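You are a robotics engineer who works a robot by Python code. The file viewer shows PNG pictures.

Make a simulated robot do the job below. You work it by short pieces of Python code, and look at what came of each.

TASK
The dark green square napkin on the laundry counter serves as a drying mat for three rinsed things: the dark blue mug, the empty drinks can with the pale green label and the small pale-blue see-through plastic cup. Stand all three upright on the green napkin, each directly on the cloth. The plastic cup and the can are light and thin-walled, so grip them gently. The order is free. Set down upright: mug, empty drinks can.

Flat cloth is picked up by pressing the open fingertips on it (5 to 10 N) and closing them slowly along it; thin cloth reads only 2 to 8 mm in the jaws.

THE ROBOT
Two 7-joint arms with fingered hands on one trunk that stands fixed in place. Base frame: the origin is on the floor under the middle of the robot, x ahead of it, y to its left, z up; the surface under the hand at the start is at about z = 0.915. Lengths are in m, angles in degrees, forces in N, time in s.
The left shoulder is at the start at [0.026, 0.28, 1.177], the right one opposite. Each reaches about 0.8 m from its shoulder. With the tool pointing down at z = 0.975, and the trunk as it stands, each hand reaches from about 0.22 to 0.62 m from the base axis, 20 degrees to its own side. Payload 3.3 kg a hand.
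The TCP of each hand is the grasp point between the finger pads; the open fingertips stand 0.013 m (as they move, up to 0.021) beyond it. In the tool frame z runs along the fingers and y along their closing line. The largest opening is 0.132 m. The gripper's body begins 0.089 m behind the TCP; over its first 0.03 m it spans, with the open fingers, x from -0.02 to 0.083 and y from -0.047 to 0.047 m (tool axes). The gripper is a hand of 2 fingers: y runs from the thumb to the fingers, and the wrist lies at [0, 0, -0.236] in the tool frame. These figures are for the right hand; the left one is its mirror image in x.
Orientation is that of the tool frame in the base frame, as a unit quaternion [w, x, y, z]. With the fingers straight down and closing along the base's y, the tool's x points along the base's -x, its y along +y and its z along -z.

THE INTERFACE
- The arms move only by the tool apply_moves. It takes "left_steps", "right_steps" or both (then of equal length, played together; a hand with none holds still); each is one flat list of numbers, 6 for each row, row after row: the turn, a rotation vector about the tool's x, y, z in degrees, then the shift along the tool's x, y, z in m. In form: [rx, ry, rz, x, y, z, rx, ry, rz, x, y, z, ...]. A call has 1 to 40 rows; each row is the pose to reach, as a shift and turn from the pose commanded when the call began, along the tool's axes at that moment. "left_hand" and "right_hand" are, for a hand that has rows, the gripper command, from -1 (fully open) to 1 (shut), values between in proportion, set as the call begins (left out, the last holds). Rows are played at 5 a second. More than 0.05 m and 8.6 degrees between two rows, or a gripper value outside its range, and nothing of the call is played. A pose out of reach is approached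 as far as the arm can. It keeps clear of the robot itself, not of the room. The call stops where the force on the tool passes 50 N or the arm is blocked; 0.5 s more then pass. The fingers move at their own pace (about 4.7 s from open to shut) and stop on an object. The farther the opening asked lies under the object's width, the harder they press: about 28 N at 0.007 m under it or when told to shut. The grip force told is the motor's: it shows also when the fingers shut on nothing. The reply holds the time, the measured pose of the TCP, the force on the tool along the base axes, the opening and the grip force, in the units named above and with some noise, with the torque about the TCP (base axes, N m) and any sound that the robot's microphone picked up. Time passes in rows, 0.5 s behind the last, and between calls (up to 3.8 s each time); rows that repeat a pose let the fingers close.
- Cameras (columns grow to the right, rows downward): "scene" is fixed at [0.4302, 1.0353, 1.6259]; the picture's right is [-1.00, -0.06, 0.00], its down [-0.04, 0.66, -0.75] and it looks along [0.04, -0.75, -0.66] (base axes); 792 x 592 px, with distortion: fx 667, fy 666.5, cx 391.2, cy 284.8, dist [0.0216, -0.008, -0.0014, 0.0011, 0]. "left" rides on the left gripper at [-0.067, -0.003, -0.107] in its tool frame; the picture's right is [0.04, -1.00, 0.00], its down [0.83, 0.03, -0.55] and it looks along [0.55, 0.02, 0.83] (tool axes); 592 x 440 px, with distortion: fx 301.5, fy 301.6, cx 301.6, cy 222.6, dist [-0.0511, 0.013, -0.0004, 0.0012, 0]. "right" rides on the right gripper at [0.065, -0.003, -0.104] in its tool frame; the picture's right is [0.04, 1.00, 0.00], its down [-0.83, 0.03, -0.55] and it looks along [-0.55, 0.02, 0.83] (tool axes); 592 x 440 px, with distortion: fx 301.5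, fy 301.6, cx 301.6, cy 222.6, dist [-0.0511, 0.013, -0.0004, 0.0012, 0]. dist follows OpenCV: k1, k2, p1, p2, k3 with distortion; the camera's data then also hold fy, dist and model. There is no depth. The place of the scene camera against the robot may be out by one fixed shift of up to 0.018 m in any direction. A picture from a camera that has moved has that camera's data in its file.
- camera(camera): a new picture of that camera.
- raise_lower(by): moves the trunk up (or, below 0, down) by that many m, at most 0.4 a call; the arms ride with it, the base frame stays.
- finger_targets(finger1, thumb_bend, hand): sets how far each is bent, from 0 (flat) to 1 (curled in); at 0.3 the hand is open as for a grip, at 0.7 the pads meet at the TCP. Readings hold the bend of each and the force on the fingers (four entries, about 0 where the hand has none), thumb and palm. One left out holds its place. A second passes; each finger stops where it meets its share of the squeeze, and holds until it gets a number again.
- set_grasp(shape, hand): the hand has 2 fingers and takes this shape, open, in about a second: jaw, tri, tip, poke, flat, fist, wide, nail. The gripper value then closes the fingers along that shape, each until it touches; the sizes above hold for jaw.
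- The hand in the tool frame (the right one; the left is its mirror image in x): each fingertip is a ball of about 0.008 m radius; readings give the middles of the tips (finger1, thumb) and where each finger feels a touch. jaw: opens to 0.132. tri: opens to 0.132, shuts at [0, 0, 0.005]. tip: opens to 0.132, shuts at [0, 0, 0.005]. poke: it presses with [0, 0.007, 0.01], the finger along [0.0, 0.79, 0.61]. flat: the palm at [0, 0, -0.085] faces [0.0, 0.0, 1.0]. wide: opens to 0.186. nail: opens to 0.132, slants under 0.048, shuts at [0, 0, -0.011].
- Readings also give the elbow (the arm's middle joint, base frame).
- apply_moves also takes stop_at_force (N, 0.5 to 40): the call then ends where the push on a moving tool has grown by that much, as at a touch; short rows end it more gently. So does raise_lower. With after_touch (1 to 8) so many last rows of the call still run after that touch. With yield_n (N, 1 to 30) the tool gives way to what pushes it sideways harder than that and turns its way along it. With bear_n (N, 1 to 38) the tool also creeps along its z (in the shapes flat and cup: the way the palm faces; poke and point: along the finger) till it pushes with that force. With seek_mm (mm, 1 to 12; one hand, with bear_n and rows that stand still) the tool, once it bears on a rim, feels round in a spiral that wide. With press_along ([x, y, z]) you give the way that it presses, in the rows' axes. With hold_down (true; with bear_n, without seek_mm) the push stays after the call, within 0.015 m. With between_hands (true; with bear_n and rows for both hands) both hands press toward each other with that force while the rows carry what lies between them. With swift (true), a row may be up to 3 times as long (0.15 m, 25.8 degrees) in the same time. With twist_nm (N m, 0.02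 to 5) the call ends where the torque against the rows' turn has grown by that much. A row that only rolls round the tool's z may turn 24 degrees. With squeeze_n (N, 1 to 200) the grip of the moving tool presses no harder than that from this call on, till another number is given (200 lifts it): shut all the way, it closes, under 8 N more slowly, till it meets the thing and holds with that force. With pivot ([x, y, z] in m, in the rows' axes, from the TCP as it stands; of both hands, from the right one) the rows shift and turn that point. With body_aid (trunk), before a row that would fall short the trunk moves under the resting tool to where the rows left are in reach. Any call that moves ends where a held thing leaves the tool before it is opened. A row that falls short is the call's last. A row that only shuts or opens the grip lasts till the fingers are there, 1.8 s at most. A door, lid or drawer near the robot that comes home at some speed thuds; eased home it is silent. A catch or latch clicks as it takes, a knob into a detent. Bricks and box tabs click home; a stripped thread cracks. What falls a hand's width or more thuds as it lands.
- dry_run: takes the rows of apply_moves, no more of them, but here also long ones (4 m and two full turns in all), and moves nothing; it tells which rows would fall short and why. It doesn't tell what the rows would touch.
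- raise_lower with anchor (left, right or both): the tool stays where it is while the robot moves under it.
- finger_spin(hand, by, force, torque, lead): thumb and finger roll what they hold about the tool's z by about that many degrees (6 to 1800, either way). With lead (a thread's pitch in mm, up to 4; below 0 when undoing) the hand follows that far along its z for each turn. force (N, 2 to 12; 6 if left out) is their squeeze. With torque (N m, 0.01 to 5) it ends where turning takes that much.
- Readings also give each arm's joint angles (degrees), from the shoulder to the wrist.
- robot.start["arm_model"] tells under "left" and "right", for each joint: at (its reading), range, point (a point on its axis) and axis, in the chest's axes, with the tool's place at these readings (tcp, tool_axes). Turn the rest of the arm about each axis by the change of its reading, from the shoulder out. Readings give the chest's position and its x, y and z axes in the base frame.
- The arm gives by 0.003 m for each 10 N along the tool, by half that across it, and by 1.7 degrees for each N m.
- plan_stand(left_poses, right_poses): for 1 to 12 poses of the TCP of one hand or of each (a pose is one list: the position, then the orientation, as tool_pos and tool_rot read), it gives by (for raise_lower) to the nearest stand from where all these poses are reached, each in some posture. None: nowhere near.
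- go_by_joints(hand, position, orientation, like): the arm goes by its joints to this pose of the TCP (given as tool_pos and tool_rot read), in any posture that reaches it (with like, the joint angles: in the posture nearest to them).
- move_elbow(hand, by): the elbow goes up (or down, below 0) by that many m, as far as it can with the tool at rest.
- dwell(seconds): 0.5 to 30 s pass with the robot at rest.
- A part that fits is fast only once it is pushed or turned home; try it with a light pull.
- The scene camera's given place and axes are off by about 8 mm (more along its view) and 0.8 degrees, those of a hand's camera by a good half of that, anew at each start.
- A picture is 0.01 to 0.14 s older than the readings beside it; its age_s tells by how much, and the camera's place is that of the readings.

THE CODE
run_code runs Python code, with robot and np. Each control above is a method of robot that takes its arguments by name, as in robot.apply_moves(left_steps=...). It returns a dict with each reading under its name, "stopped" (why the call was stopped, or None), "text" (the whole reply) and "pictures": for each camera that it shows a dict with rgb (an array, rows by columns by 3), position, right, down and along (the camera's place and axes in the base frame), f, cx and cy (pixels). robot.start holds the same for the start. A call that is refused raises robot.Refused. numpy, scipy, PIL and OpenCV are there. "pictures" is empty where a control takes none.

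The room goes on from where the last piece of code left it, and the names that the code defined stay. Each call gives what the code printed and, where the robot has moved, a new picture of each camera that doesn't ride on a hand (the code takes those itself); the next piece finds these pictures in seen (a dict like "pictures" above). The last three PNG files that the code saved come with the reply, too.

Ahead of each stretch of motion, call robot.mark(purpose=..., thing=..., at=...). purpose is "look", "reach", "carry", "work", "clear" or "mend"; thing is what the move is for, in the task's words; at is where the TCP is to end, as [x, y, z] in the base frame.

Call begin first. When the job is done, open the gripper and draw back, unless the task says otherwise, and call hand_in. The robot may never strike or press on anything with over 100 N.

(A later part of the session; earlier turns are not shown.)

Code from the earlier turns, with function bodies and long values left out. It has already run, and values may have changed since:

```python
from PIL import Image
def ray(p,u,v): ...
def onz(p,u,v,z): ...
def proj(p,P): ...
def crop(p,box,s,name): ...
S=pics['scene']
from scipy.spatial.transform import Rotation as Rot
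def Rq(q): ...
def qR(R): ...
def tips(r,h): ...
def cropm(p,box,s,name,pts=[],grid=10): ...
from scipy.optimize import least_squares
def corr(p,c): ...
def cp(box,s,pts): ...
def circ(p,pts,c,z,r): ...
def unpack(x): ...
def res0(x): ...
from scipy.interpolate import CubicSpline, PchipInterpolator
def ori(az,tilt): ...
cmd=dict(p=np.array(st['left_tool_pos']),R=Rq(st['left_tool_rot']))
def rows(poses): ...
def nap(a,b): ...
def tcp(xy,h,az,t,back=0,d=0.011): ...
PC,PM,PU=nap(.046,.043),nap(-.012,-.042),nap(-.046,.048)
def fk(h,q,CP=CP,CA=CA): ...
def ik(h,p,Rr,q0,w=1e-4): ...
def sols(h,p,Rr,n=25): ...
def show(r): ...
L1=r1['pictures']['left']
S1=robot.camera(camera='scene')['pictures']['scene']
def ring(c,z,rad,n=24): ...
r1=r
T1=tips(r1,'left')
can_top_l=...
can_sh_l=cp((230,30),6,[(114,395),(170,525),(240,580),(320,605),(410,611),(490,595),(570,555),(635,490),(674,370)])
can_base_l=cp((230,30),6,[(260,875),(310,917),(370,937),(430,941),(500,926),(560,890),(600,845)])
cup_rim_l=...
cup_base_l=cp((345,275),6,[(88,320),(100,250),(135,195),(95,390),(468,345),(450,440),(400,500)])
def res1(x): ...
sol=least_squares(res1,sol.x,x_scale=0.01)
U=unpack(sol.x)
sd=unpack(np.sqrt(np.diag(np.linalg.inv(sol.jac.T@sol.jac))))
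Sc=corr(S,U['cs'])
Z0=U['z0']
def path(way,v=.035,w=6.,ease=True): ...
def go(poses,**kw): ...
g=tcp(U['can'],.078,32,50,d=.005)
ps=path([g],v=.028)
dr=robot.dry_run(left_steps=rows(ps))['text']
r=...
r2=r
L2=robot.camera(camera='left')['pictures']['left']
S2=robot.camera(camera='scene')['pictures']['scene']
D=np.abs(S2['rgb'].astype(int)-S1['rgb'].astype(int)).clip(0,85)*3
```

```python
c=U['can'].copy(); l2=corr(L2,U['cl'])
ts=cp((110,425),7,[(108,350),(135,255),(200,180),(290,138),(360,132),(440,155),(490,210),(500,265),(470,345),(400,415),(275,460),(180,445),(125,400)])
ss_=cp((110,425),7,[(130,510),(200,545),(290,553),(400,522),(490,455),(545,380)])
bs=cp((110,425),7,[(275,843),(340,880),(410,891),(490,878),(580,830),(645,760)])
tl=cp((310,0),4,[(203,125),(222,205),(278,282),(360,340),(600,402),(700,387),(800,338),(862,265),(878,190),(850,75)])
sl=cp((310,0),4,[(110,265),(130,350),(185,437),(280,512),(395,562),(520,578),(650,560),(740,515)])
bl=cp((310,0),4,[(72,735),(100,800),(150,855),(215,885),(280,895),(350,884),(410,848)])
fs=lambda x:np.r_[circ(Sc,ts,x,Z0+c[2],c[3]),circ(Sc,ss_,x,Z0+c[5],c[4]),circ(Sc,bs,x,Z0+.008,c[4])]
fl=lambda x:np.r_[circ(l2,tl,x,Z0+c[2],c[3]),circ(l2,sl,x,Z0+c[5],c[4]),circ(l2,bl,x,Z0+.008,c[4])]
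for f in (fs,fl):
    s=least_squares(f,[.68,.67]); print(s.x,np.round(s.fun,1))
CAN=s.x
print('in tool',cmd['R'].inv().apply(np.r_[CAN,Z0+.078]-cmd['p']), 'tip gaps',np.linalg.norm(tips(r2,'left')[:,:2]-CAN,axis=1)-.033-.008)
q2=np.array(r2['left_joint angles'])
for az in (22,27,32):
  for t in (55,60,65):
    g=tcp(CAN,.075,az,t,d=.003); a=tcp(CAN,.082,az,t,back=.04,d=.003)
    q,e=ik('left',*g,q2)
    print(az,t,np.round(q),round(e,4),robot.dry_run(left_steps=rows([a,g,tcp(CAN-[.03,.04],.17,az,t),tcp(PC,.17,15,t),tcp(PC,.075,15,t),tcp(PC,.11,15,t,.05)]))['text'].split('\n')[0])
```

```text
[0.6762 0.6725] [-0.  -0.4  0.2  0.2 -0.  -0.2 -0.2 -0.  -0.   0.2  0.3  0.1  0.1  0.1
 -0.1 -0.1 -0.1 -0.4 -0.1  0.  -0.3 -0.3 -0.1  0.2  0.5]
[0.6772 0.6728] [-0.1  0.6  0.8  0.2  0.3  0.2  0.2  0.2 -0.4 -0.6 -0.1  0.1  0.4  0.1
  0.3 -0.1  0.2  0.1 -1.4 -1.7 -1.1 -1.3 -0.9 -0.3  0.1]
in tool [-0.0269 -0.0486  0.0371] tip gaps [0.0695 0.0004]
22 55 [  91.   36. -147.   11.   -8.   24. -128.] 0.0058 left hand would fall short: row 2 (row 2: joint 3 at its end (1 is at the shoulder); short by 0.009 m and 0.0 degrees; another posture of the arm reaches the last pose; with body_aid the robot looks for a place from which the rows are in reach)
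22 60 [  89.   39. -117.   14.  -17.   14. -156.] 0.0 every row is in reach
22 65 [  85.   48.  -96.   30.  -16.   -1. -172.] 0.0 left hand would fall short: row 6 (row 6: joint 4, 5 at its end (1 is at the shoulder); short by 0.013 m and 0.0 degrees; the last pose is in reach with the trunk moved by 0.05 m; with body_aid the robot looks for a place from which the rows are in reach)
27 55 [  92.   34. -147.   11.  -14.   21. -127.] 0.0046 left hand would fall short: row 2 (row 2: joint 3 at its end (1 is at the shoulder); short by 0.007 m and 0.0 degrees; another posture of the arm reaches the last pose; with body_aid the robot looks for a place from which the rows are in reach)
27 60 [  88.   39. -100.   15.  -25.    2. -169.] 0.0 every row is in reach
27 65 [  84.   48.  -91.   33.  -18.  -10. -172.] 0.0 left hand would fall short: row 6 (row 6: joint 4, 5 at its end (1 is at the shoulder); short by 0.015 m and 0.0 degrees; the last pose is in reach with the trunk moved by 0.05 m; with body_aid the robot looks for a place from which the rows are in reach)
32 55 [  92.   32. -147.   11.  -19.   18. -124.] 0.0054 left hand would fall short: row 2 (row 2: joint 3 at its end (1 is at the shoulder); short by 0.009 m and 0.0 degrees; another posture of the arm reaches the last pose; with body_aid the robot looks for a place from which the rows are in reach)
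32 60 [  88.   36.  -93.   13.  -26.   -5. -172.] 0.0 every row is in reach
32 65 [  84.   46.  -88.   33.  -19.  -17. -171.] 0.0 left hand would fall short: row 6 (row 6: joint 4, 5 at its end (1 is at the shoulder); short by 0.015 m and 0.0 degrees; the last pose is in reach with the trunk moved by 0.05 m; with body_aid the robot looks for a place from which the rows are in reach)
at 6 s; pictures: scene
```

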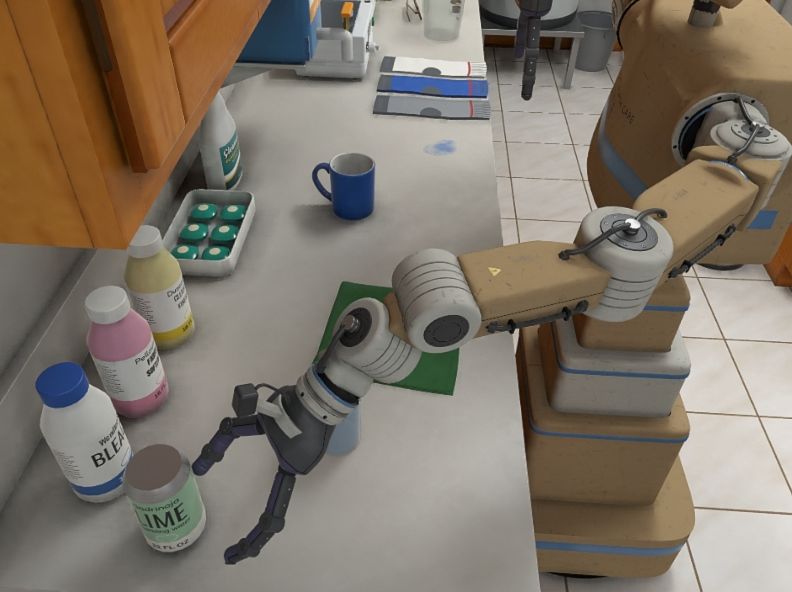

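```python
AZ,TI=25,62
def hv(az): return np.array([np.cos(np.radians(az)),np.sin(np.radians(az))])
w1=(cmd['p']+np.r_[-.012*hv(32)+.008*hv(-58),.002],ori(31,53))
w2=tcp(CAN-.048*hv(AZ),.084,AZ,TI,d=.004)
g=tcp(CAN,.078,AZ,TI,d=.004)
ps=path([w1,w2],v=.015,w=3)
TP=np.array(r2['left_fingertips'])
for p_,R_ in ps+[g]: print(p_,np.linalg.norm((p_+R_.apply(TP))[:,:2]-CAN,axis=1)-.041)
dr=robot.dry_run(left_steps=rows(ps+[g]))['text'];print(dr)
if 'every row' in dr:
    robot.mark(purpose='mend',thing='empty drinks can',at=[float(a) for a in w2[0]])
    r=go(ps)
    L3=robot.camera(camera='left')['pictures']['left']
    def canpts(xy,dz=0): 
        c=U['can']; return np.vstack([ring(xy,Z0+dz+c[2],c[3]),ring(xy,Z0+dz+c[5],c[4]),ring(xy,Z0+dz+.008,c[4])])
    cropm(L3,(0,0,592,440),2,'a.png',proj(corr(L3,U['cl']),np.vstack([canpts(CAN),tips(r,'left')])),grid=50)
```

```text
[0.6114 0.6876 0.9981] [0.0699 0.004 ]
[0.608  0.6815 0.9991] [0.0691 0.011 ]
[0.6069 0.6734 1.0002] [0.0656 0.0184]
[0.6089 0.6651 1.0012] [0.0594 0.0248]
[0.6141 0.658  1.002 ] [0.0507 0.0292]
[0.6218 0.6534 1.0024] [0.0408 0.0312]
[0.6281 0.6515 1.0025] [0.0336 0.0315]
[0.6305 0.651  1.0025] [0.031  0.0316]
[0.674  0.6713 0.9965] [0.0134 0.0141]
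every row is in reach
left fingertips at the last pose, as now bent (base frame): [[0.655, 0.722, 0.994], [0.701, 0.623, 0.994]]
stopped None
time 7.8
left_tool_pos [0.6315, 0.6504, 1.0022]
left_tool_rot [0.502, -0.185, 0.838, 0.109]
left_force [0.3, -0.3, -0.6]
left_moment [-0.01, 0.0, 0.01]
left_gripper_width 0.0893
left_grip_force 0.0
left_finger forces [0.0, 0.0, 0.0, 0.0, 0.1, 0.0]
left_fingertips [[-0.0004, 0.0544, 0.0048], [0.0004, -0.0551, 0.0051]]
left_joint angles [89.2, 63.8, -92.2, 63.4, -26.1, -20.9, -167.0]
left_elbow [0.1803, 0.5309, 1.171]
chest position [0.0101, 0.0032, 1.1768]
["left joints allow a turn about the tool's z of: [30.0, -360.0]"]
err [ 0.001  -0.0006 -0.0003] [-0.2394  0.1    -0.2068]
at 8 s; pictures: scene, a.png
```

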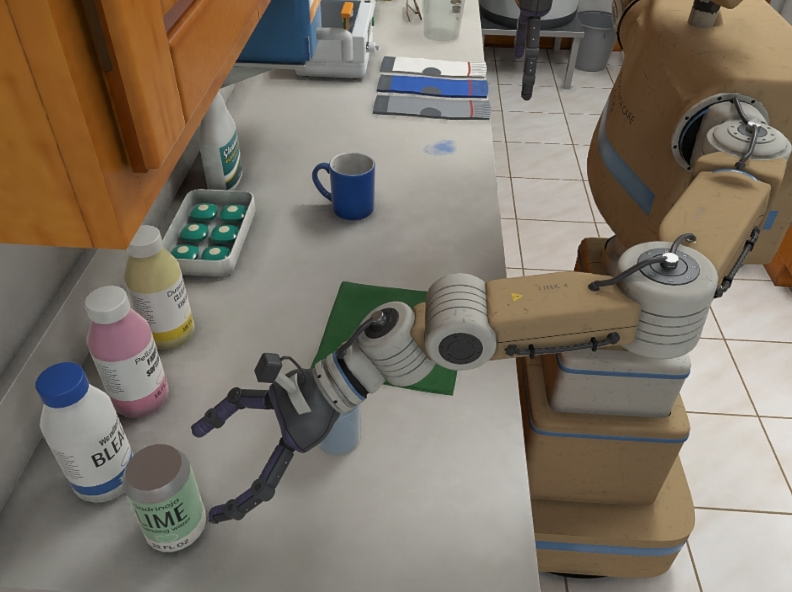

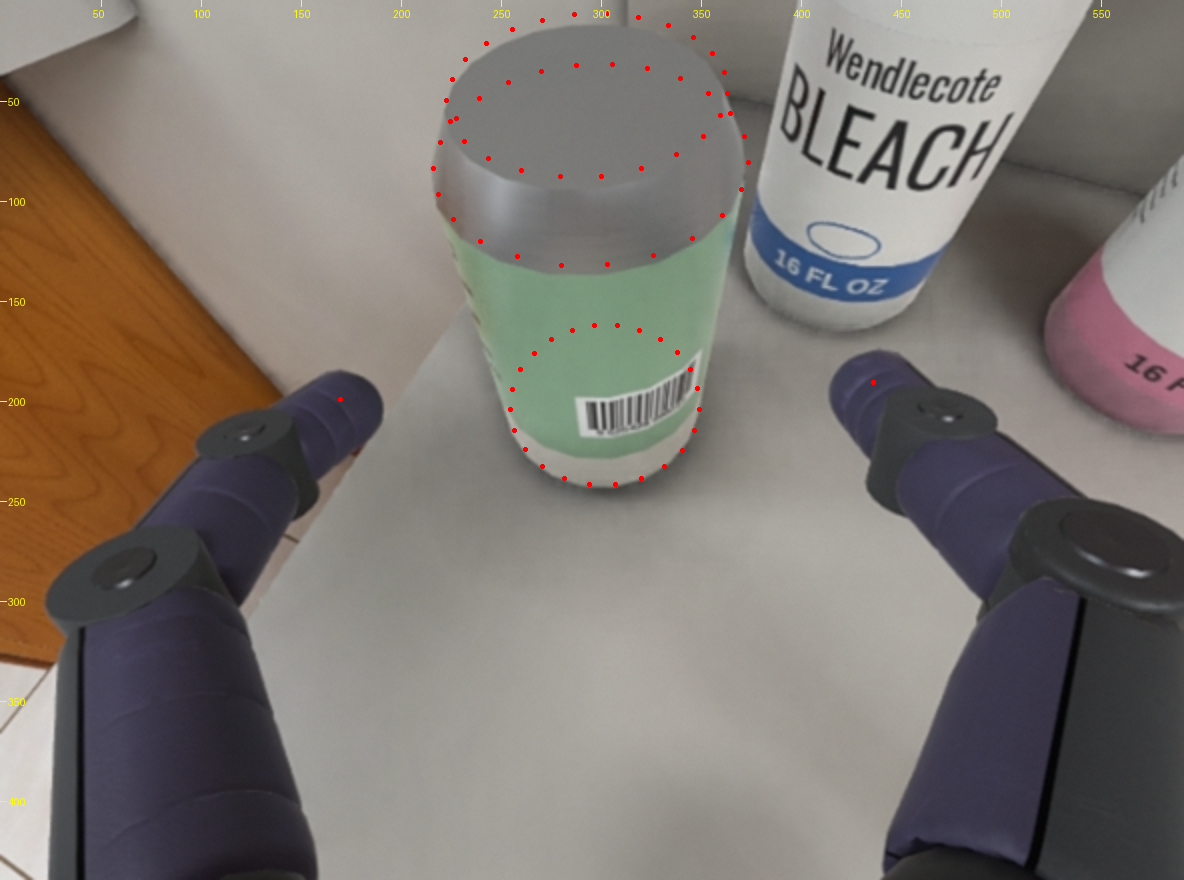

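```python
CAN=np.array([.6762,.6726])
g=tcp(CAN,.078,AZ,TI,d=.0045)
ps=path([g],v=.015,w=3)
robot.mark(purpose='reach',thing='empty drinks can',at=[float(a) for a in g[0]])
r=go(ps)
L4=robot.camera(camera='left')['pictures']['left']
cropm(L4,(0,0,592,440),2,'a.png',proj(corr(L4,U['cl']),np.vstack([canpts(CAN),tips(r,'left'),np.r_[CAN,Z0+.078]])),grid=50)
print(tips(r,'left'),tips(r,'left').mean(0))
```

```text
stopped None
time 10.2
left_tool_pos [0.6731, 0.6725, 0.9975]
left_tool_rot [0.502, -0.185, 0.838, 0.109]
left_force [0.0, 0.3, 0.0]
left_moment [0.02, 0.01, -0.03]
left_gripper_width 0.0893
left_grip_force 0.2
left_finger forces [0.0, 0.0, 0.0, 0.0, 0.0, 0.0]
left_fingertips [[-0.0004, 0.0544, 0.0048], [0.0004, -0.0551, 0.0051]]
left_joint angles [89.9, 48.8, -99.3, 33.5, -22.3, -5.0, -167.8]
left_elbow [0.239, 0.48, 1.1681]
chest position [0.011, 0.0028, 1.177]
["left joints allow a turn about the tool's z of: [40.0, -360.0]"]
err [0.0005 0.0016 0.0008] [-0.2394  0.1    -0.2068]
[[0.6543 0.7237 0.9954]
 [0.7001 0.6243 0.9949]] [0.6772 0.674  0.9952]
at 10 s; pictures: scene, a.png
```

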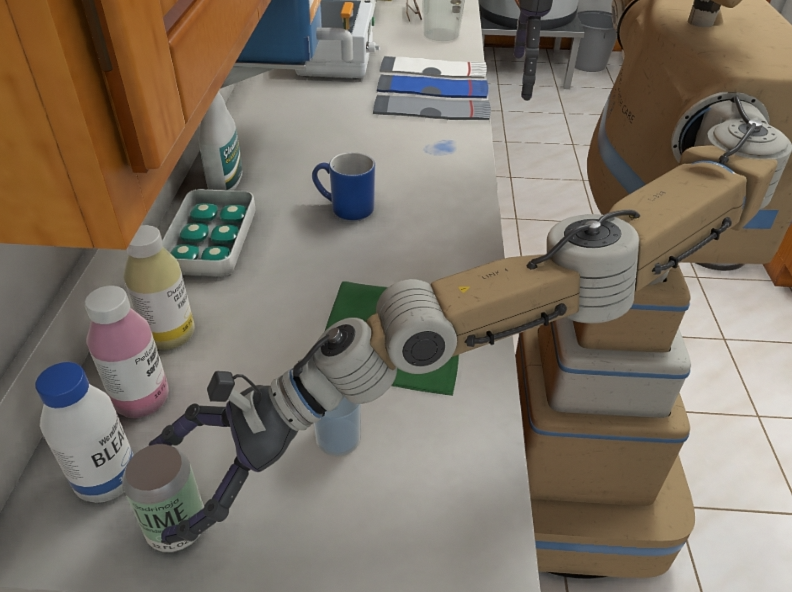

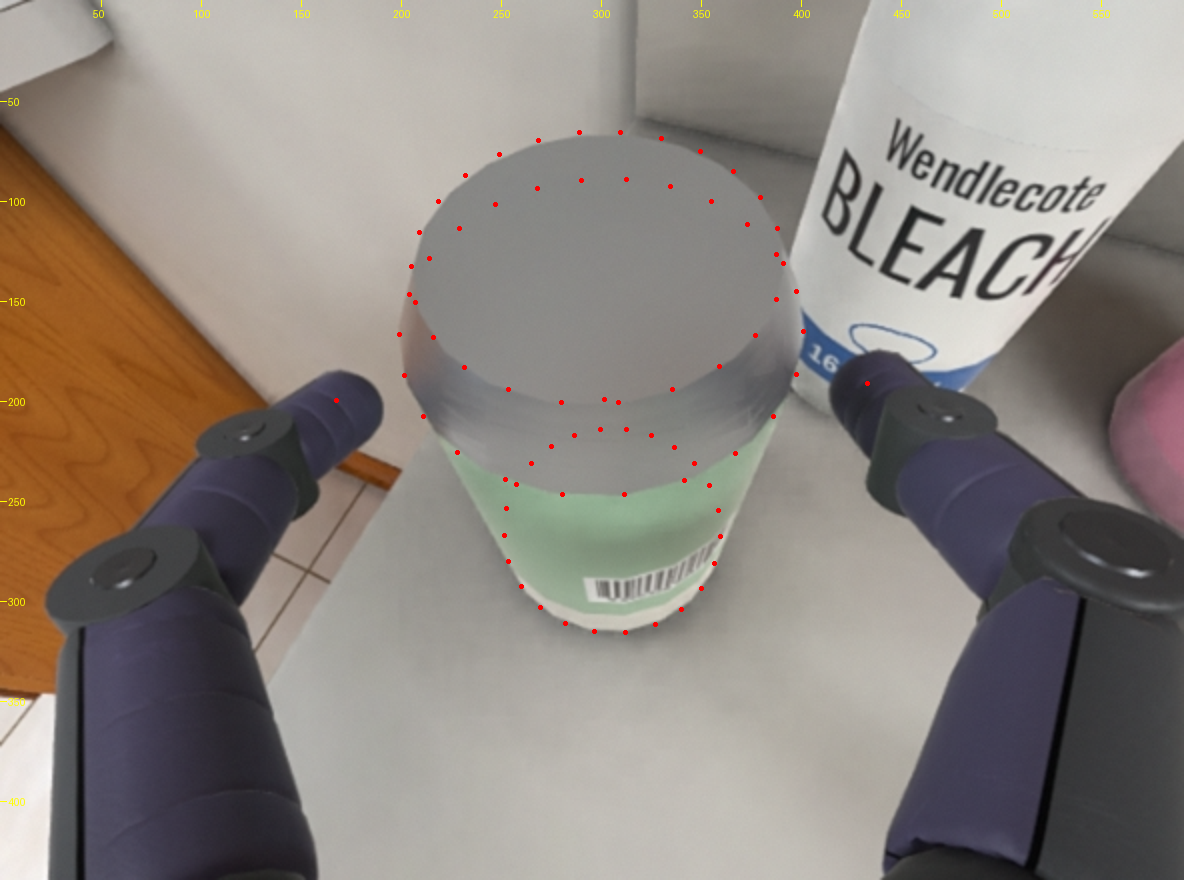

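```python
robot.mark(purpose='reach',thing='empty drinks can',at=[float(a) for a in g[0]])
r=go([g],left_hand=1,squeeze_n=3)
print(r['text'])
L5=robot.camera(camera='left')['pictures']['left']
cropm(L5,(0,0,592,440),2,'a.png',proj(corr(L5,U['cl']),np.vstack([canpts(CAN),tips(r,'left')])),grid=50)
```

```text
stopped None
time 12.1
left_tool_pos [0.6731, 0.6713, 0.9975]
left_tool_rot [0.502, -0.185, 0.838, 0.109]
left_force [0.0, -0.3, -0.3]
left_moment [0.0, 0.02, -0.02]
left_gripper_width 0.0614
left_grip_force 2.7
left_finger forces [2.8, 0.0, 0.0, 0.0, 2.8, 0.0]
left_fingertips [[-0.0004, 0.0356, 0.0046], [-0.0004, -0.0415, 0.0035]]
left_joint angles [89.8, 48.6, -99.3, 33.2, -22.2, -4.8, -167.9]
left_elbow [0.2389, 0.4813, 1.1664]
chest position [0.0112, 0.0027, 1.177]
["left joints allow a turn about the tool's z of: [40.0, -360.0]"]
err [0.0005 0.0004 0.0008] [-0.2394  0.1    -0.2068]
time: 12.1
left_tool_pos: [0.6731, 0.6713, 0.9975]
left_tool_rot: [0.502, -0.185, 0.838, 0.109]
left_force: [0.0, -0.3, -0.3]
left_mean force: [-0.16, 0.07, 0.07]
left_moment: [0.0, 0.02, -0.02]
left_gripper_width: 0.0614
left_grip_force: 2.7
left_shape: jaw
left_bend: [0.53, 0.5]
left_finger forces: [2.8, 0.0, 0.0, 0.0, 2.8, 0.0]
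left_fingertips: [[-0.0004, 0.0356, 0.0046], [-0.0004, -0.0415, 0.0035]]
left_touch: [[-0.0003, 0.0305, 0.0052], [0.0002, -0.0348, 0.0053]]
left_joint angles: [89.8, 48.6, -99.3, 33.2, -22.2, -4.8, -167.9]
left_elbow: [0.2389, 0.4813, 1.1664]
right_tool_pos: [0.2803, 0.0456, 1.1905]
right_tool_rot: [-0.001, -0.001, 1.0, -0.001]
right_force: [0.2, 0.0, 0.4]
right_mean force: [-0.01, 0.09, -0.02]
right_moment: [0.0, -0.03, 0.03]
right_gripper_width: 0.1318
right_grip_force: 0.1
right_shape: jaw
right_bend: [0.3, 0.3]
right_finger forces: [0.0, 0.1, 0.0, 0.1, 0.0, 0.0]
right_fingertips: [[0.0002, 0.0739, 0.0045], [-0.0003, -0.0739, 0.0051]]
right_joint angles: [167.5, -18.2, -134.9, 74.6, 17.0, 82.2, 154.7]
right_elbow: [0.1114, -0.1695, 1.4364]
left joints allow a turn about the tool's z of: [40.0, -360.0]
trunk travel left (down, up): [-0.459, 0.302]
chest position: [0.0112, 0.0027, 1.177]
chest axes: [[0.9994, -0.0001, -0.0337], [0.0, 1.0, -0.0027], [0.0337, 0.0027, 0.9994]]
at 12 s; pictures: scene, a.png
```

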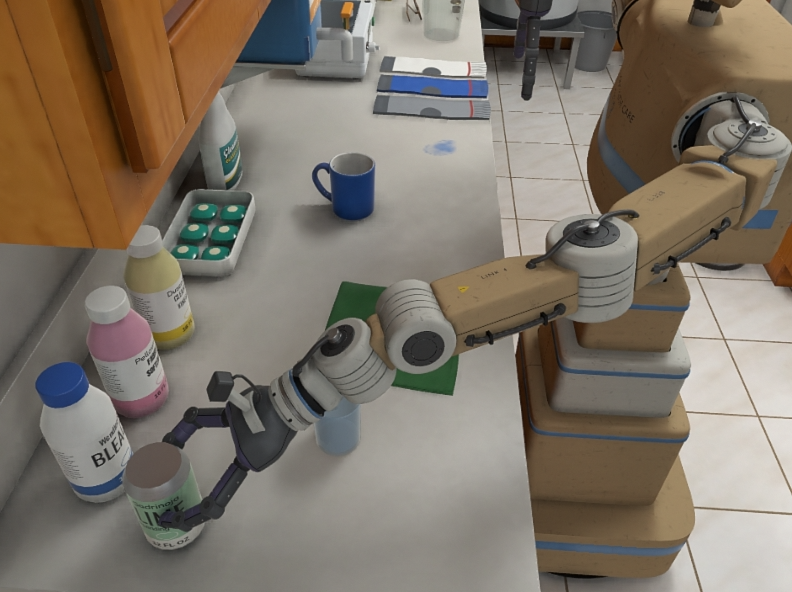

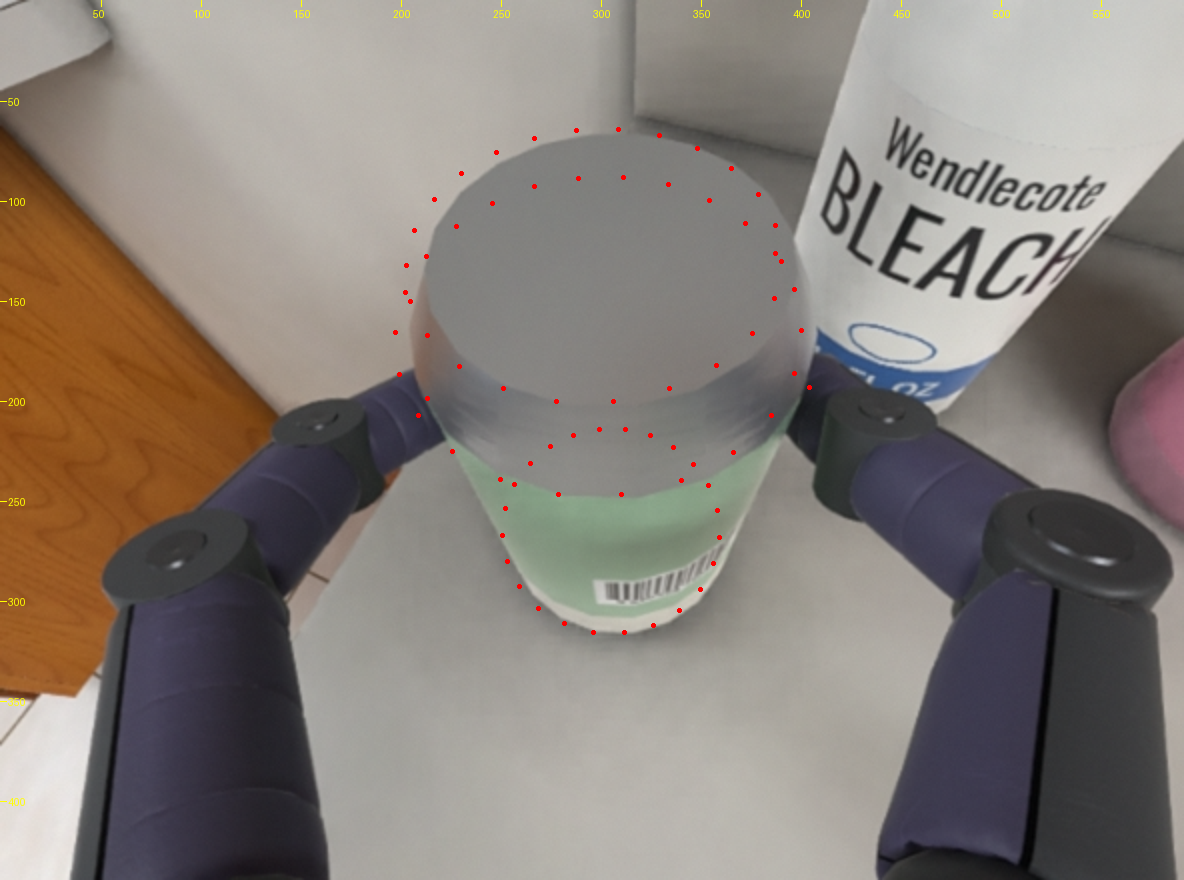

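```python
PC,PM,PU=nap(.046,.043),nap(-.012,-.042),nap(-.046,.048)
def held(xy,h,az,t,off):
    Rr=ori(az,t); return np.r_[xy[:2],Z0+h]-Rr.apply(off),Rr
off=np.array([0,-.0025,.0045]); AP=8
way=[held(CAN-[.008,.006],.125,AZ,TI,off),held([.625,.585],.18,20,TI,off),held(PC+[.03,.055],.17,11,TI,off),held(PC+[.002,.003],.125,AP,TI,off),held(PC,.093,AP,TI,off)]
ps=path(way,v=.03,w=4); print(len(ps))
dr=robot.dry_run(left_steps=rows(ps+[held(PC,.078,AP,TI,off),held(PC-.03*hv(AP),.17,AP,52,off)]))['text'];print(dr)
q=np.array(r['left_joint angles'])
for p_ in ps[::3]+[ps[-1]]:
    q,e=ik('left',*p_,q); print(np.round(q),round(e,4),fk('left',q)[2][[3,4,5]].ravel())
if 'every row' in dr:
    robot.mark(purpose='carry',thing='empty drinks can',at=[float(a) for a in held(PC,.081,AP,TI,off)[0]])
    r=go(ps)
    L6=robot.camera(camera='left')['pictures']['left']
    NP=np.c_[U['nap'],np.full(4,Z0+.003)]
    cropm(L6,(0,0,592,440),2,'a.png',proj(corr(L6,U['cl']),np.vstack([canpts(PC,.015),NP])),grid=50)
    S6=robot.camera(camera='scene')['pictures']['scene']
    cropm(S6,(280,220,500,420),5,'b.png',proj(Sc,np.vstack([canpts(PC,.015),NP])))
```

```text
18
every row is in reach
left fingertips at the last pose, as now bent (base frame): [[0.471, 0.423, 1.086], [0.481, 0.345, 1.087]]
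[  90.   47. -100.   30.  -22.   -3. -168.] 0.0 [0.2452 0.4744 1.1658 0.4249 0.5602 1.1469 0.4829 0.5827 1.113 ]
[  99.   55.  -99.   47.  -31.  -12. -168.] 0.0 [0.2149 0.5031 1.1995 0.4065 0.5599 1.2066 0.4669 0.5718 1.1714]
[ 106.   66.  -94.   77.  -43.  -25. -161.] 0.0 [0.1684 0.5337 1.2123 0.3648 0.5223 1.2485 0.4234 0.5134 1.2097]
[ 108.   72.  -93.  101.  -52.  -33. -149.] 0.0 [0.1391 0.5482 1.2095 0.3212 0.4771 1.2523 0.3716 0.4566 1.2069]
[ 110.   73.  -93.  120.  -62.  -38. -134.] 0.0 [0.1334 0.5503 1.2118 0.2843 0.4254 1.2525 0.3234 0.4017 1.1984]
[ 103.   72.  -97.  130.  -57.  -50. -128.] 0.0 [0.1436 0.5474 1.1977 0.2709 0.3932 1.202  0.2955 0.3628 1.1429]
[  99.   73.  -99.  130.  -49.  -53. -134.] 0.0 [0.1406 0.5492 1.1881 0.2711 0.3979 1.1787 0.2947 0.3616 1.1226]
stopped None
time 16.7
left_tool_pos [0.5017, 0.3899, 1.0126]
left_tool_rot [0.512, -0.061, 0.856, 0.036]
left_force [0.4, 0.4, 0.5]
left_moment [-0.01, -0.02, -0.04]
left_gripper_width 0.0614
left_grip_force 3.4
left_finger forces [2.8, 0.0, 0.0, 0.0, 2.8, 0.1]
left_fingertips [[-0.0006, 0.037, 0.0057], [-0.0005, -0.0412, 0.0048]]
left_joint angles [110.7, 70.2, -111.0, 131.1, -50.6, -52.7, -128.0]
left_elbow [0.1472, 0.5421, 1.2066]
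chest position [0.0102, 0.0024, 1.1753]
["left joints allow a turn about the tool's z of: [40.0, -300.0]"]
err [ 0.0003 -0.0008  0.0009] [-0.0799  0.2245  0.1236]
at 17 s; pictures: scene, a.png, b.png
```

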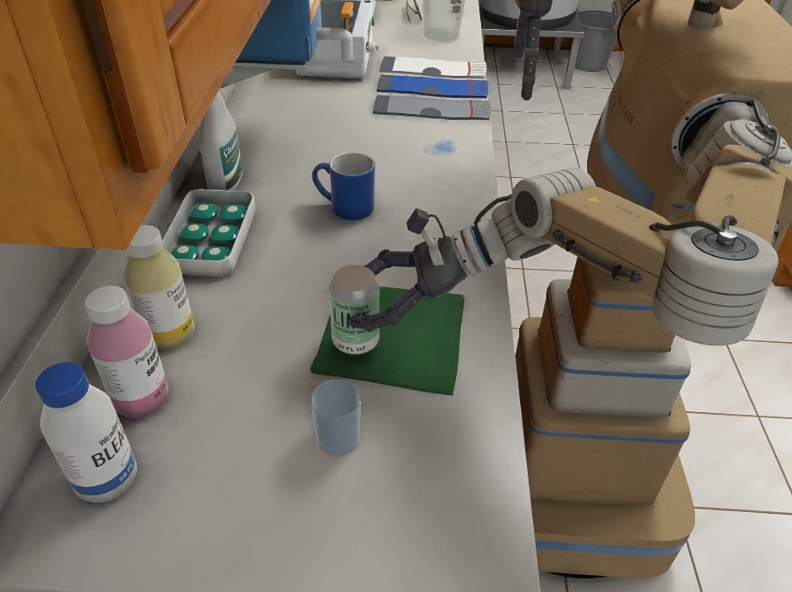

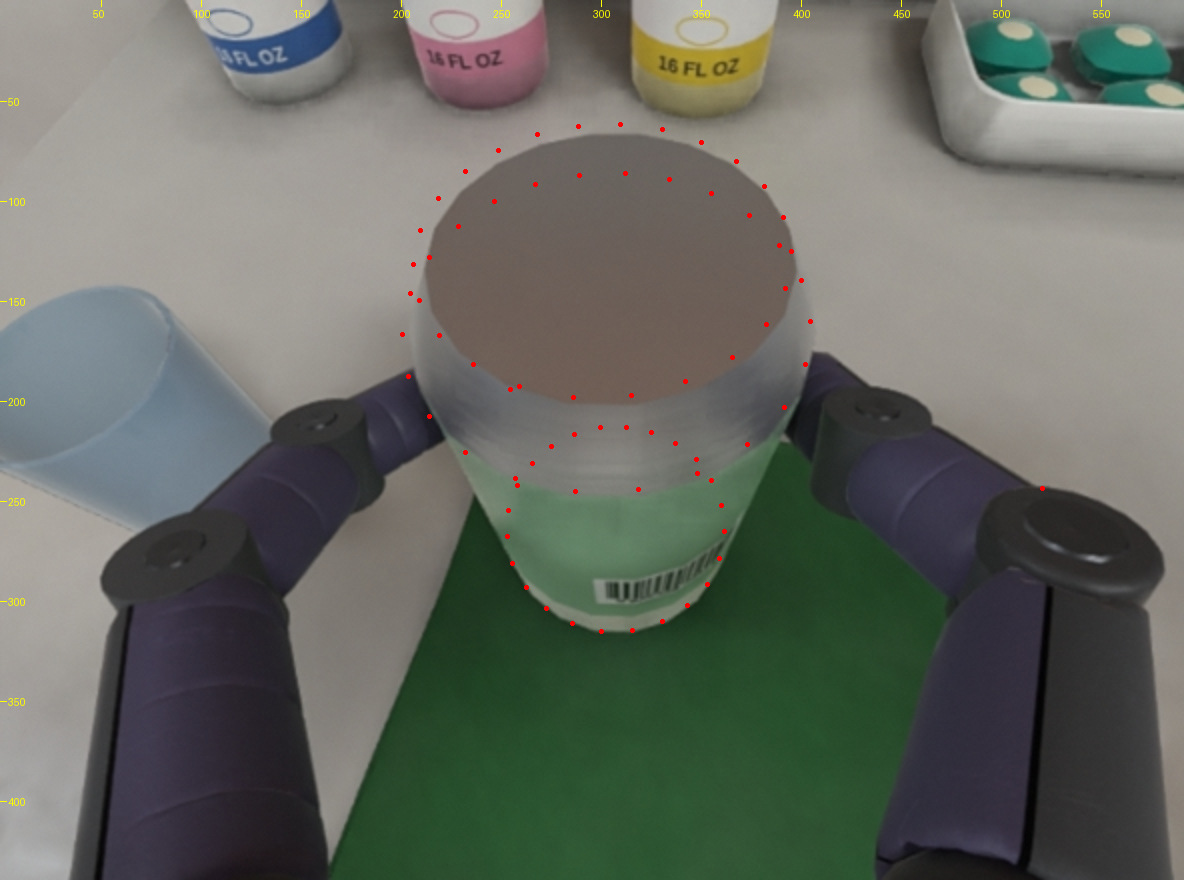

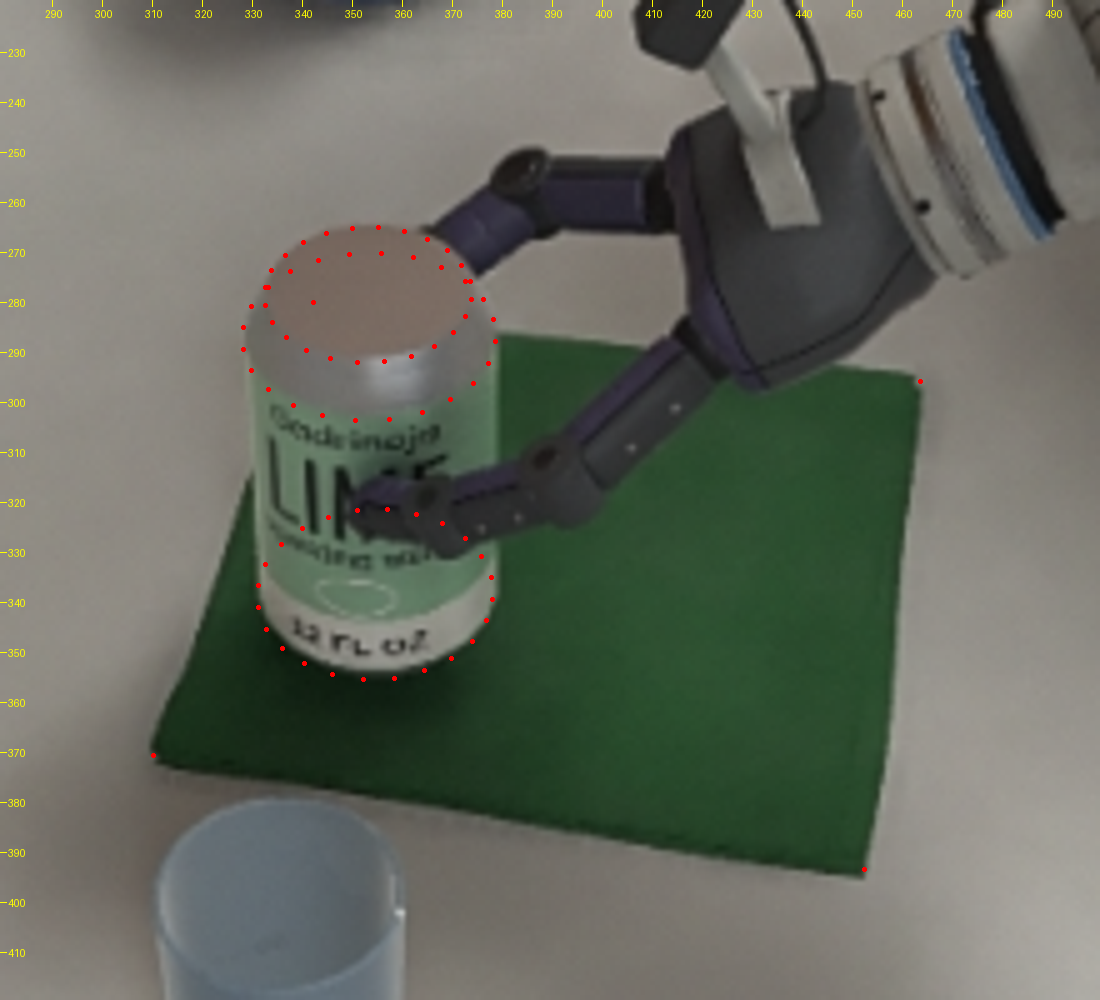

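```python
ps=[held(PC,h,AP,TI,off) for h in (.090,.087,.085,.0835,.082,.0808,.0796,.0785)]
r=go(ps,stop_at_force=1.5)
print(r.get('left_touch'),r.get('left_mean force'))
L7=robot.camera(camera='left')['pictures']['left']
cropm(L7,(0,0,592,440),2,'a.png',grid=50)
S7=robot.camera(camera='scene')['pictures']['scene']
cropm(S7,(280,220,500,420),5,'b.png',proj(Sc,np.vstack([canpts(PC,.003),NP])))
```

```text
stopped stopped in row 6 (left hand): the force on the tool changed by as much as was asked; the commanded pose now lies on the row's line, as far along as the tool got
time 18.4
left_tool_pos [0.5022, 0.3923, 1.003]
left_tool_rot [0.512, -0.061, 0.856, 0.036]
left_force [0.4, 0.1, -0.4]
left_moment [0.03, 0.01, 0.02]
left_gripper_width 0.0614
left_grip_force 2.6
left_finger forces [3.0, 0.0, 0.0, 0.0, 3.0, 0.1]
left_fingertips [[-0.0006, 0.037, 0.0057], [-0.0005, -0.0412, 0.0048]]
left_joint angles [108.4, 70.9, -111.4, 130.6, -46.3, -54.0, -131.8]
left_elbow [0.1436, 0.5479, 1.2014]
chest position [0.0102, 0.0024, 1.1753]
["left joints allow a turn about the tool's z of: [40.0, -300.0]", "stopped in row 6 (left hand): the force on the tool changed by as much as was asked; the commanded pose now lies on the row's line, as far along as the tool got"]
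err [0.0008 0.0016 0.0058] [-0.0799  0.2245  0.1236]
[[-0.0001, 0.03, 0.0053], [-0.0005, -0.0359, 0.0052]] None
at 18 s; pictures: scene, a.png, b.png
```

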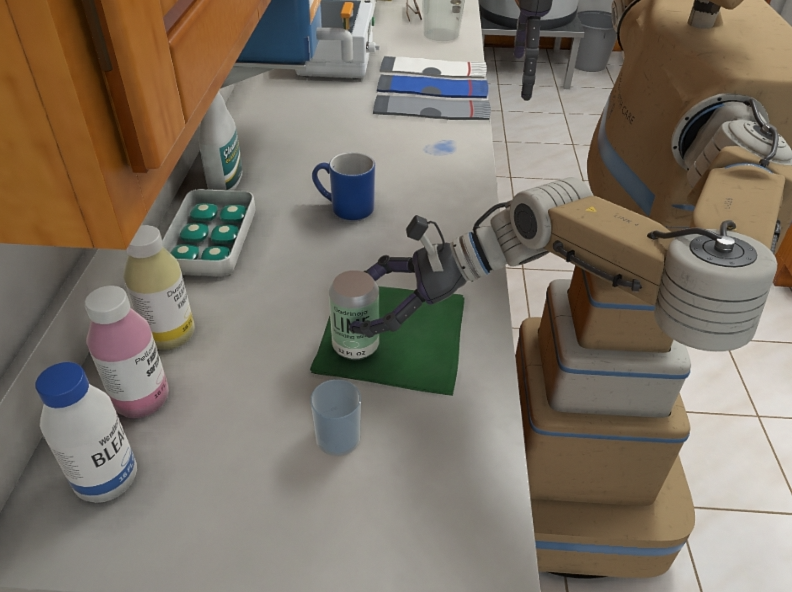

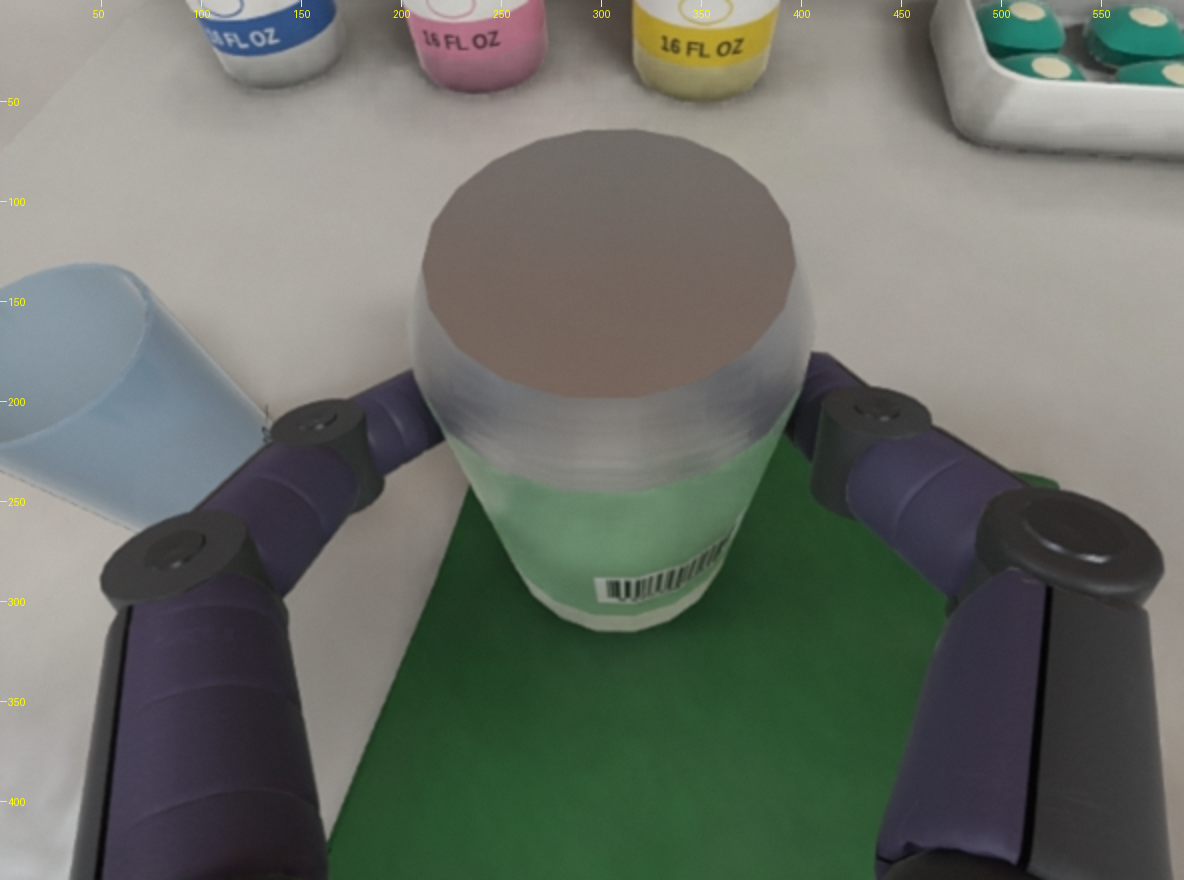

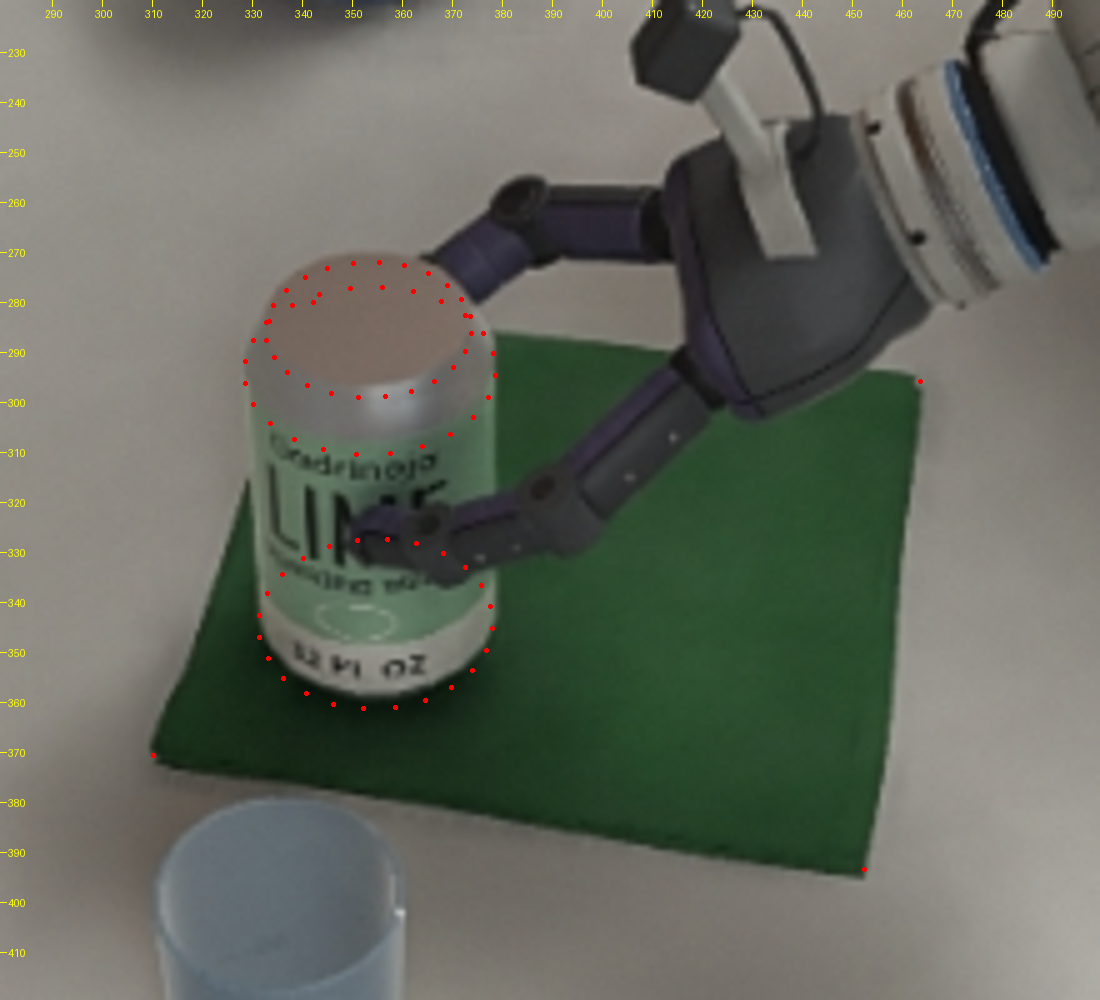

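```python
cmd.update(p=np.r_[held(PC,.08,AP,TI,off)[0][:2],1.0022],R=ori(AP,TI))
up=(cmd['p']+np.r_[-.04*hv(AP),.075],ori(5,52))
robot.mark(purpose='clear',thing='empty drinks can',at=[float(a) for a in up[0]])
r=go([(cmd['p'],cmd['R'])],left_hand=-0.75)
def segd(a,b,c,d):
    s=np.linspace(0,1,15)[:,None]; A=a+(b-a)*s;B=c+(d-c)*s
    return np.linalg.norm(A[:,None]-B[None],axis=2).min()
def caps(h,q):
    p,Rr,pts=fk(h,q); f=lambda v:p+Rr.apply(v); sx=1 if h=='right' else -1
    return [(pts[2],pts[3],.06),(pts[3],pts[4],.055),(pts[4],pts[5],.048),(pts[5],f([0,0,-.12]),.046),(f([0,.035,-.09]),f([0,.075,0]),.015),(f([0,-.035,-.09]),f([0,-.075,0]),.015),(f([0,0,-.11]),f([sx*.07,0,-.11]),.02)]
RC=caps('right',r['right_joint angles'])
def clr(q): return min(segd(a,b,c,d)-r1_-r2_ for a,b,r1_ in caps('left',q) for c,d,r2_ in RC)
MUG=U['mug'][:2]
for am,tm in((-15,22),(-20,25),(-25,28),(-25,22)):
    pre=tcp(MUG,.068,am,tm,.075,d=.005); g=tcp(MUG,.068,am,tm,d=.005)
    ps=path([up,(np.array([.475,.26,1.095]),ori(-8,38)),pre],v=.035,w=5)
    q=np.array(r['left_joint angles']); print(am,tm,len(ps))
    for p_ in ps[2::2]+[ps[-1],g]:
        q,e=ik('left',*p_,q); print(np.round(q),round(e,4),round(clr(q),3),fk('left',q)[2][[3,5]].ravel())
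    print(robot.dry_run(left_steps=rows(ps+[g,tcp(MUG,.11,am,tm),tcp(PM,.11,-8,tm),tcp(PM,.07,-8,tm),tcp(PM,.07,-8,tm,.09)]))['text'])
```

```text
stopped None
time 19.9
left_tool_pos [0.5023, 0.3922, 1.0031]
left_tool_rot [0.513, -0.061, 0.856, 0.035]
left_force [-0.6, -0.8, -1.0]
left_moment [0.02, 0.01, 0.02]
left_gripper_width 0.1133
left_grip_force 0.0
left_finger forces [0.0, 0.0, 0.0, 0.1, 0.0, 0.1]
left_fingertips [[0.0, 0.0646, 0.0049], [0.0008, -0.066, 0.0058]]
left_joint angles [108.4, 70.9, -111.4, 130.6, -46.3, -54.0, -131.7]
left_elbow [0.1436, 0.5479, 1.2014]
chest position [0.0102, 0.0024, 1.1753]
["left joints allow a turn about the tool's z of: [40.0, -300.0]"]
err [0.0009 0.0015 0.0009] [-0.171   0.1196  0.0606]
-15 22 16
[ 124.   70. -107.  135.  -72.  -36. -114.] 0.0 0.187 [0.1359 0.5449 1.2367 0.2759 0.366  1.1889]
[ 131.   66. -103.  131.  -78.  -18. -115.] 0.0 0.188 [0.1418 0.5352 1.2629 0.2863 0.3627 1.2411]
[ 131.   53. -101.  124.  -77.   -7. -114.] 0.0 0.149 [0.1841 0.4953 1.2985 0.3151 0.3125 1.2712]
[ 129.   39.  -99.  114.  -77.    0. -113.] 0.0 0.109 [0.2242 0.4399 1.3235 0.345  0.2514 1.2874]
[ 127.   25. -100.  100.  -76.    6. -115.] 0.0 0.063 [0.2546 0.377  1.3344 0.3758 0.1893 1.293 ]
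[ 125.   10. -102.   83.  -75.   11. -119.] 0.0 0.023 [0.2743 0.3045 1.3328 0.4073 0.1242 1.2884]
[ 123.   -1. -105.   69.  -74.   17. -123.] 0.0 0.01 [0.2791 0.2488 1.3237 0.4277 0.0794 1.2794]
[ 123.   -2. -106.   66.  -74.   17. -124.] 0.0 0.008 [0.2791 0.2412 1.3219 0.4302 0.0737 1.2779]
[ 114.   -5. -111.   60.  -67.   13. -126.] 0.0 0.03 [0.297  0.2259 1.2778 0.4573 0.0665 1.2083]
every row is in reach
left fingertips at the last pose, as now bent (base frame): [[0.411, 0.381, 1.077], [0.393, 0.251, 1.077]]
-20 25 16
[ 124.   70. -107.  135.  -71.  -36. -114.] 0.0 0.187 [0.136  0.5449 1.2366 0.276  0.366  1.1883]
[ 131.   66. -103.  131.  -78.  -18. -115.] 0.0 0.188 [0.1418 0.5352 1.263  0.2861 0.3627 1.2407]
[ 131.   53. -101.  124.  -77.   -7. -114.] 0.0 0.149 [0.184  0.495  1.2991 0.3148 0.3127 1.2712]
[ 129.   40.  -99.  114.  -76.   -0. -114.] 0.0 0.111 [0.2218 0.4445 1.3216 0.3432 0.2557 1.2862]
[ 127.   27.  -99.  103.  -75.    5. -116.] 0.0 0.073 [0.2515 0.3891 1.3308 0.3718 0.1988 1.2901]
[ 124.   14. -101.   89.  -73.    9. -121.] 0.0 0.032 [0.2735 0.3251 1.3294 0.3999 0.1378 1.2834]
[ 122.    5. -103.   77.  -71.   12. -124.] 0.0 0.014 [0.2818 0.2766 1.3223 0.417  0.0944 1.2729]
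[ 122.    4. -103.   76.  -72.   12. -124.] 0.0 0.013 [0.2828 0.2702 1.3202 0.419  0.0888 1.2713]
[ 113.   -0. -108.   68.  -65.    8. -128.] 0.0 0.04 [0.3009 0.2503 1.2772 0.4488 0.078  1.2033]
every row is in reach
left fingertips at the last pose, as now bent (base frame): [[0.407, 0.381, 1.075], [0.389, 0.252, 1.075]]
-25 28 16
[ 123.   70. -106.  135.  -72.  -36. -114.] 0.0 0.187 [0.1364 0.5451 1.2351 0.2761 0.366  1.1877]
[ 130.   66. -102.  131.  -78.  -18. -115.] 0.0 0.188 [0.1423 0.5354 1.2616 0.2858 0.3629 1.2403]
[ 130.   53. -100.  124.  -78.   -7. -113.] 0.0 0.15 [0.1847 0.4953 1.2978 0.3147 0.3132 1.2712]
[ 128.   41.  -97.  115.  -78.   -1. -115.] 0.0 0.112 [0.2226 0.4489 1.3151 0.3413 0.2591 1.285 ]
[ 125.   30.  -97.  105.  -76.    3. -118.] 0.0 0.081 [0.2515 0.3994 1.3229 0.3675 0.2063 1.287 ]
[ 123.   18.  -98.   93.  -73.    5. -123.] 0.0 0.042 [0.2744 0.3435 1.3211 0.3932 0.15   1.2782]
[ 121.   10. -100.   84.  -70.    7. -127.] 0.0 0.023 [0.285  0.303  1.3144 0.4083 0.1108 1.2658]
[ 120.    9. -100.   83.  -70.    7. -127.] 0.0 0.021 [0.2863 0.2978 1.3127 0.4101 0.1058 1.2639]
[ 112.    4. -105.   74.  -63.    2. -132.] 0.0 0.048 [0.3045 0.274  1.2713 0.442  0.091  1.1977]
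every row is in reach
left fingertips at the last pose, as now bent (base frame): [[0.402, 0.382, 1.072], [0.384, 0.252, 1.072]]
-25 22 16
[ 123.   70. -107.  135.  -72.  -36. -114.] 0.0 0.187 [0.1362 0.545  1.236  0.276  0.366  1.1882]
[ 130.   66. -103.  131.  -78.  -18. -114.] 0.0 0.188 [0.1422 0.5352 1.2625 0.2859 0.3626 1.2405]
[ 131.   53. -100.  124.  -78.   -7. -113.] 0.0 0.148 [0.1845 0.4949 1.2986 0.314  0.3121 1.2706]
[ 129.   40.  -99.  114.  -76.    0. -115.] 0.0 0.112 [0.222  0.4452 1.3205 0.3445 0.2569 1.2869]
[ 127.   27.  -99.  101.  -75.    6. -120.] 0.0 0.077 [0.2521 0.3893 1.3299 0.3773 0.2015 1.2926]
[ 124.   14. -101.   85.  -73.   12. -127.] 0.0 0.04 [0.2741 0.3221 1.3293 0.4117 0.1414 1.2881]
[ 123.    3. -105.   71.  -71.   18. -133.] 0.0 0.027 [0.2815 0.2684 1.3223 0.4345 0.0986 1.2793]
[ 122.    2. -105.   69.  -71.   19. -134.] 0.0 0.026 [0.2819 0.261  1.3208 0.4373 0.0931 1.2779]
[ 114.   -2. -110.   62.  -64.   14. -136.] 0.0 0.043 [0.2999 0.2422 1.2773 0.4627 0.0813 1.2084]
every row is in reach
left fingertips at the last pose, as now bent (base frame): [[0.411, 0.381, 1.077], [0.393, 0.251, 1.077]]
at 20 s; pictures: scene
```

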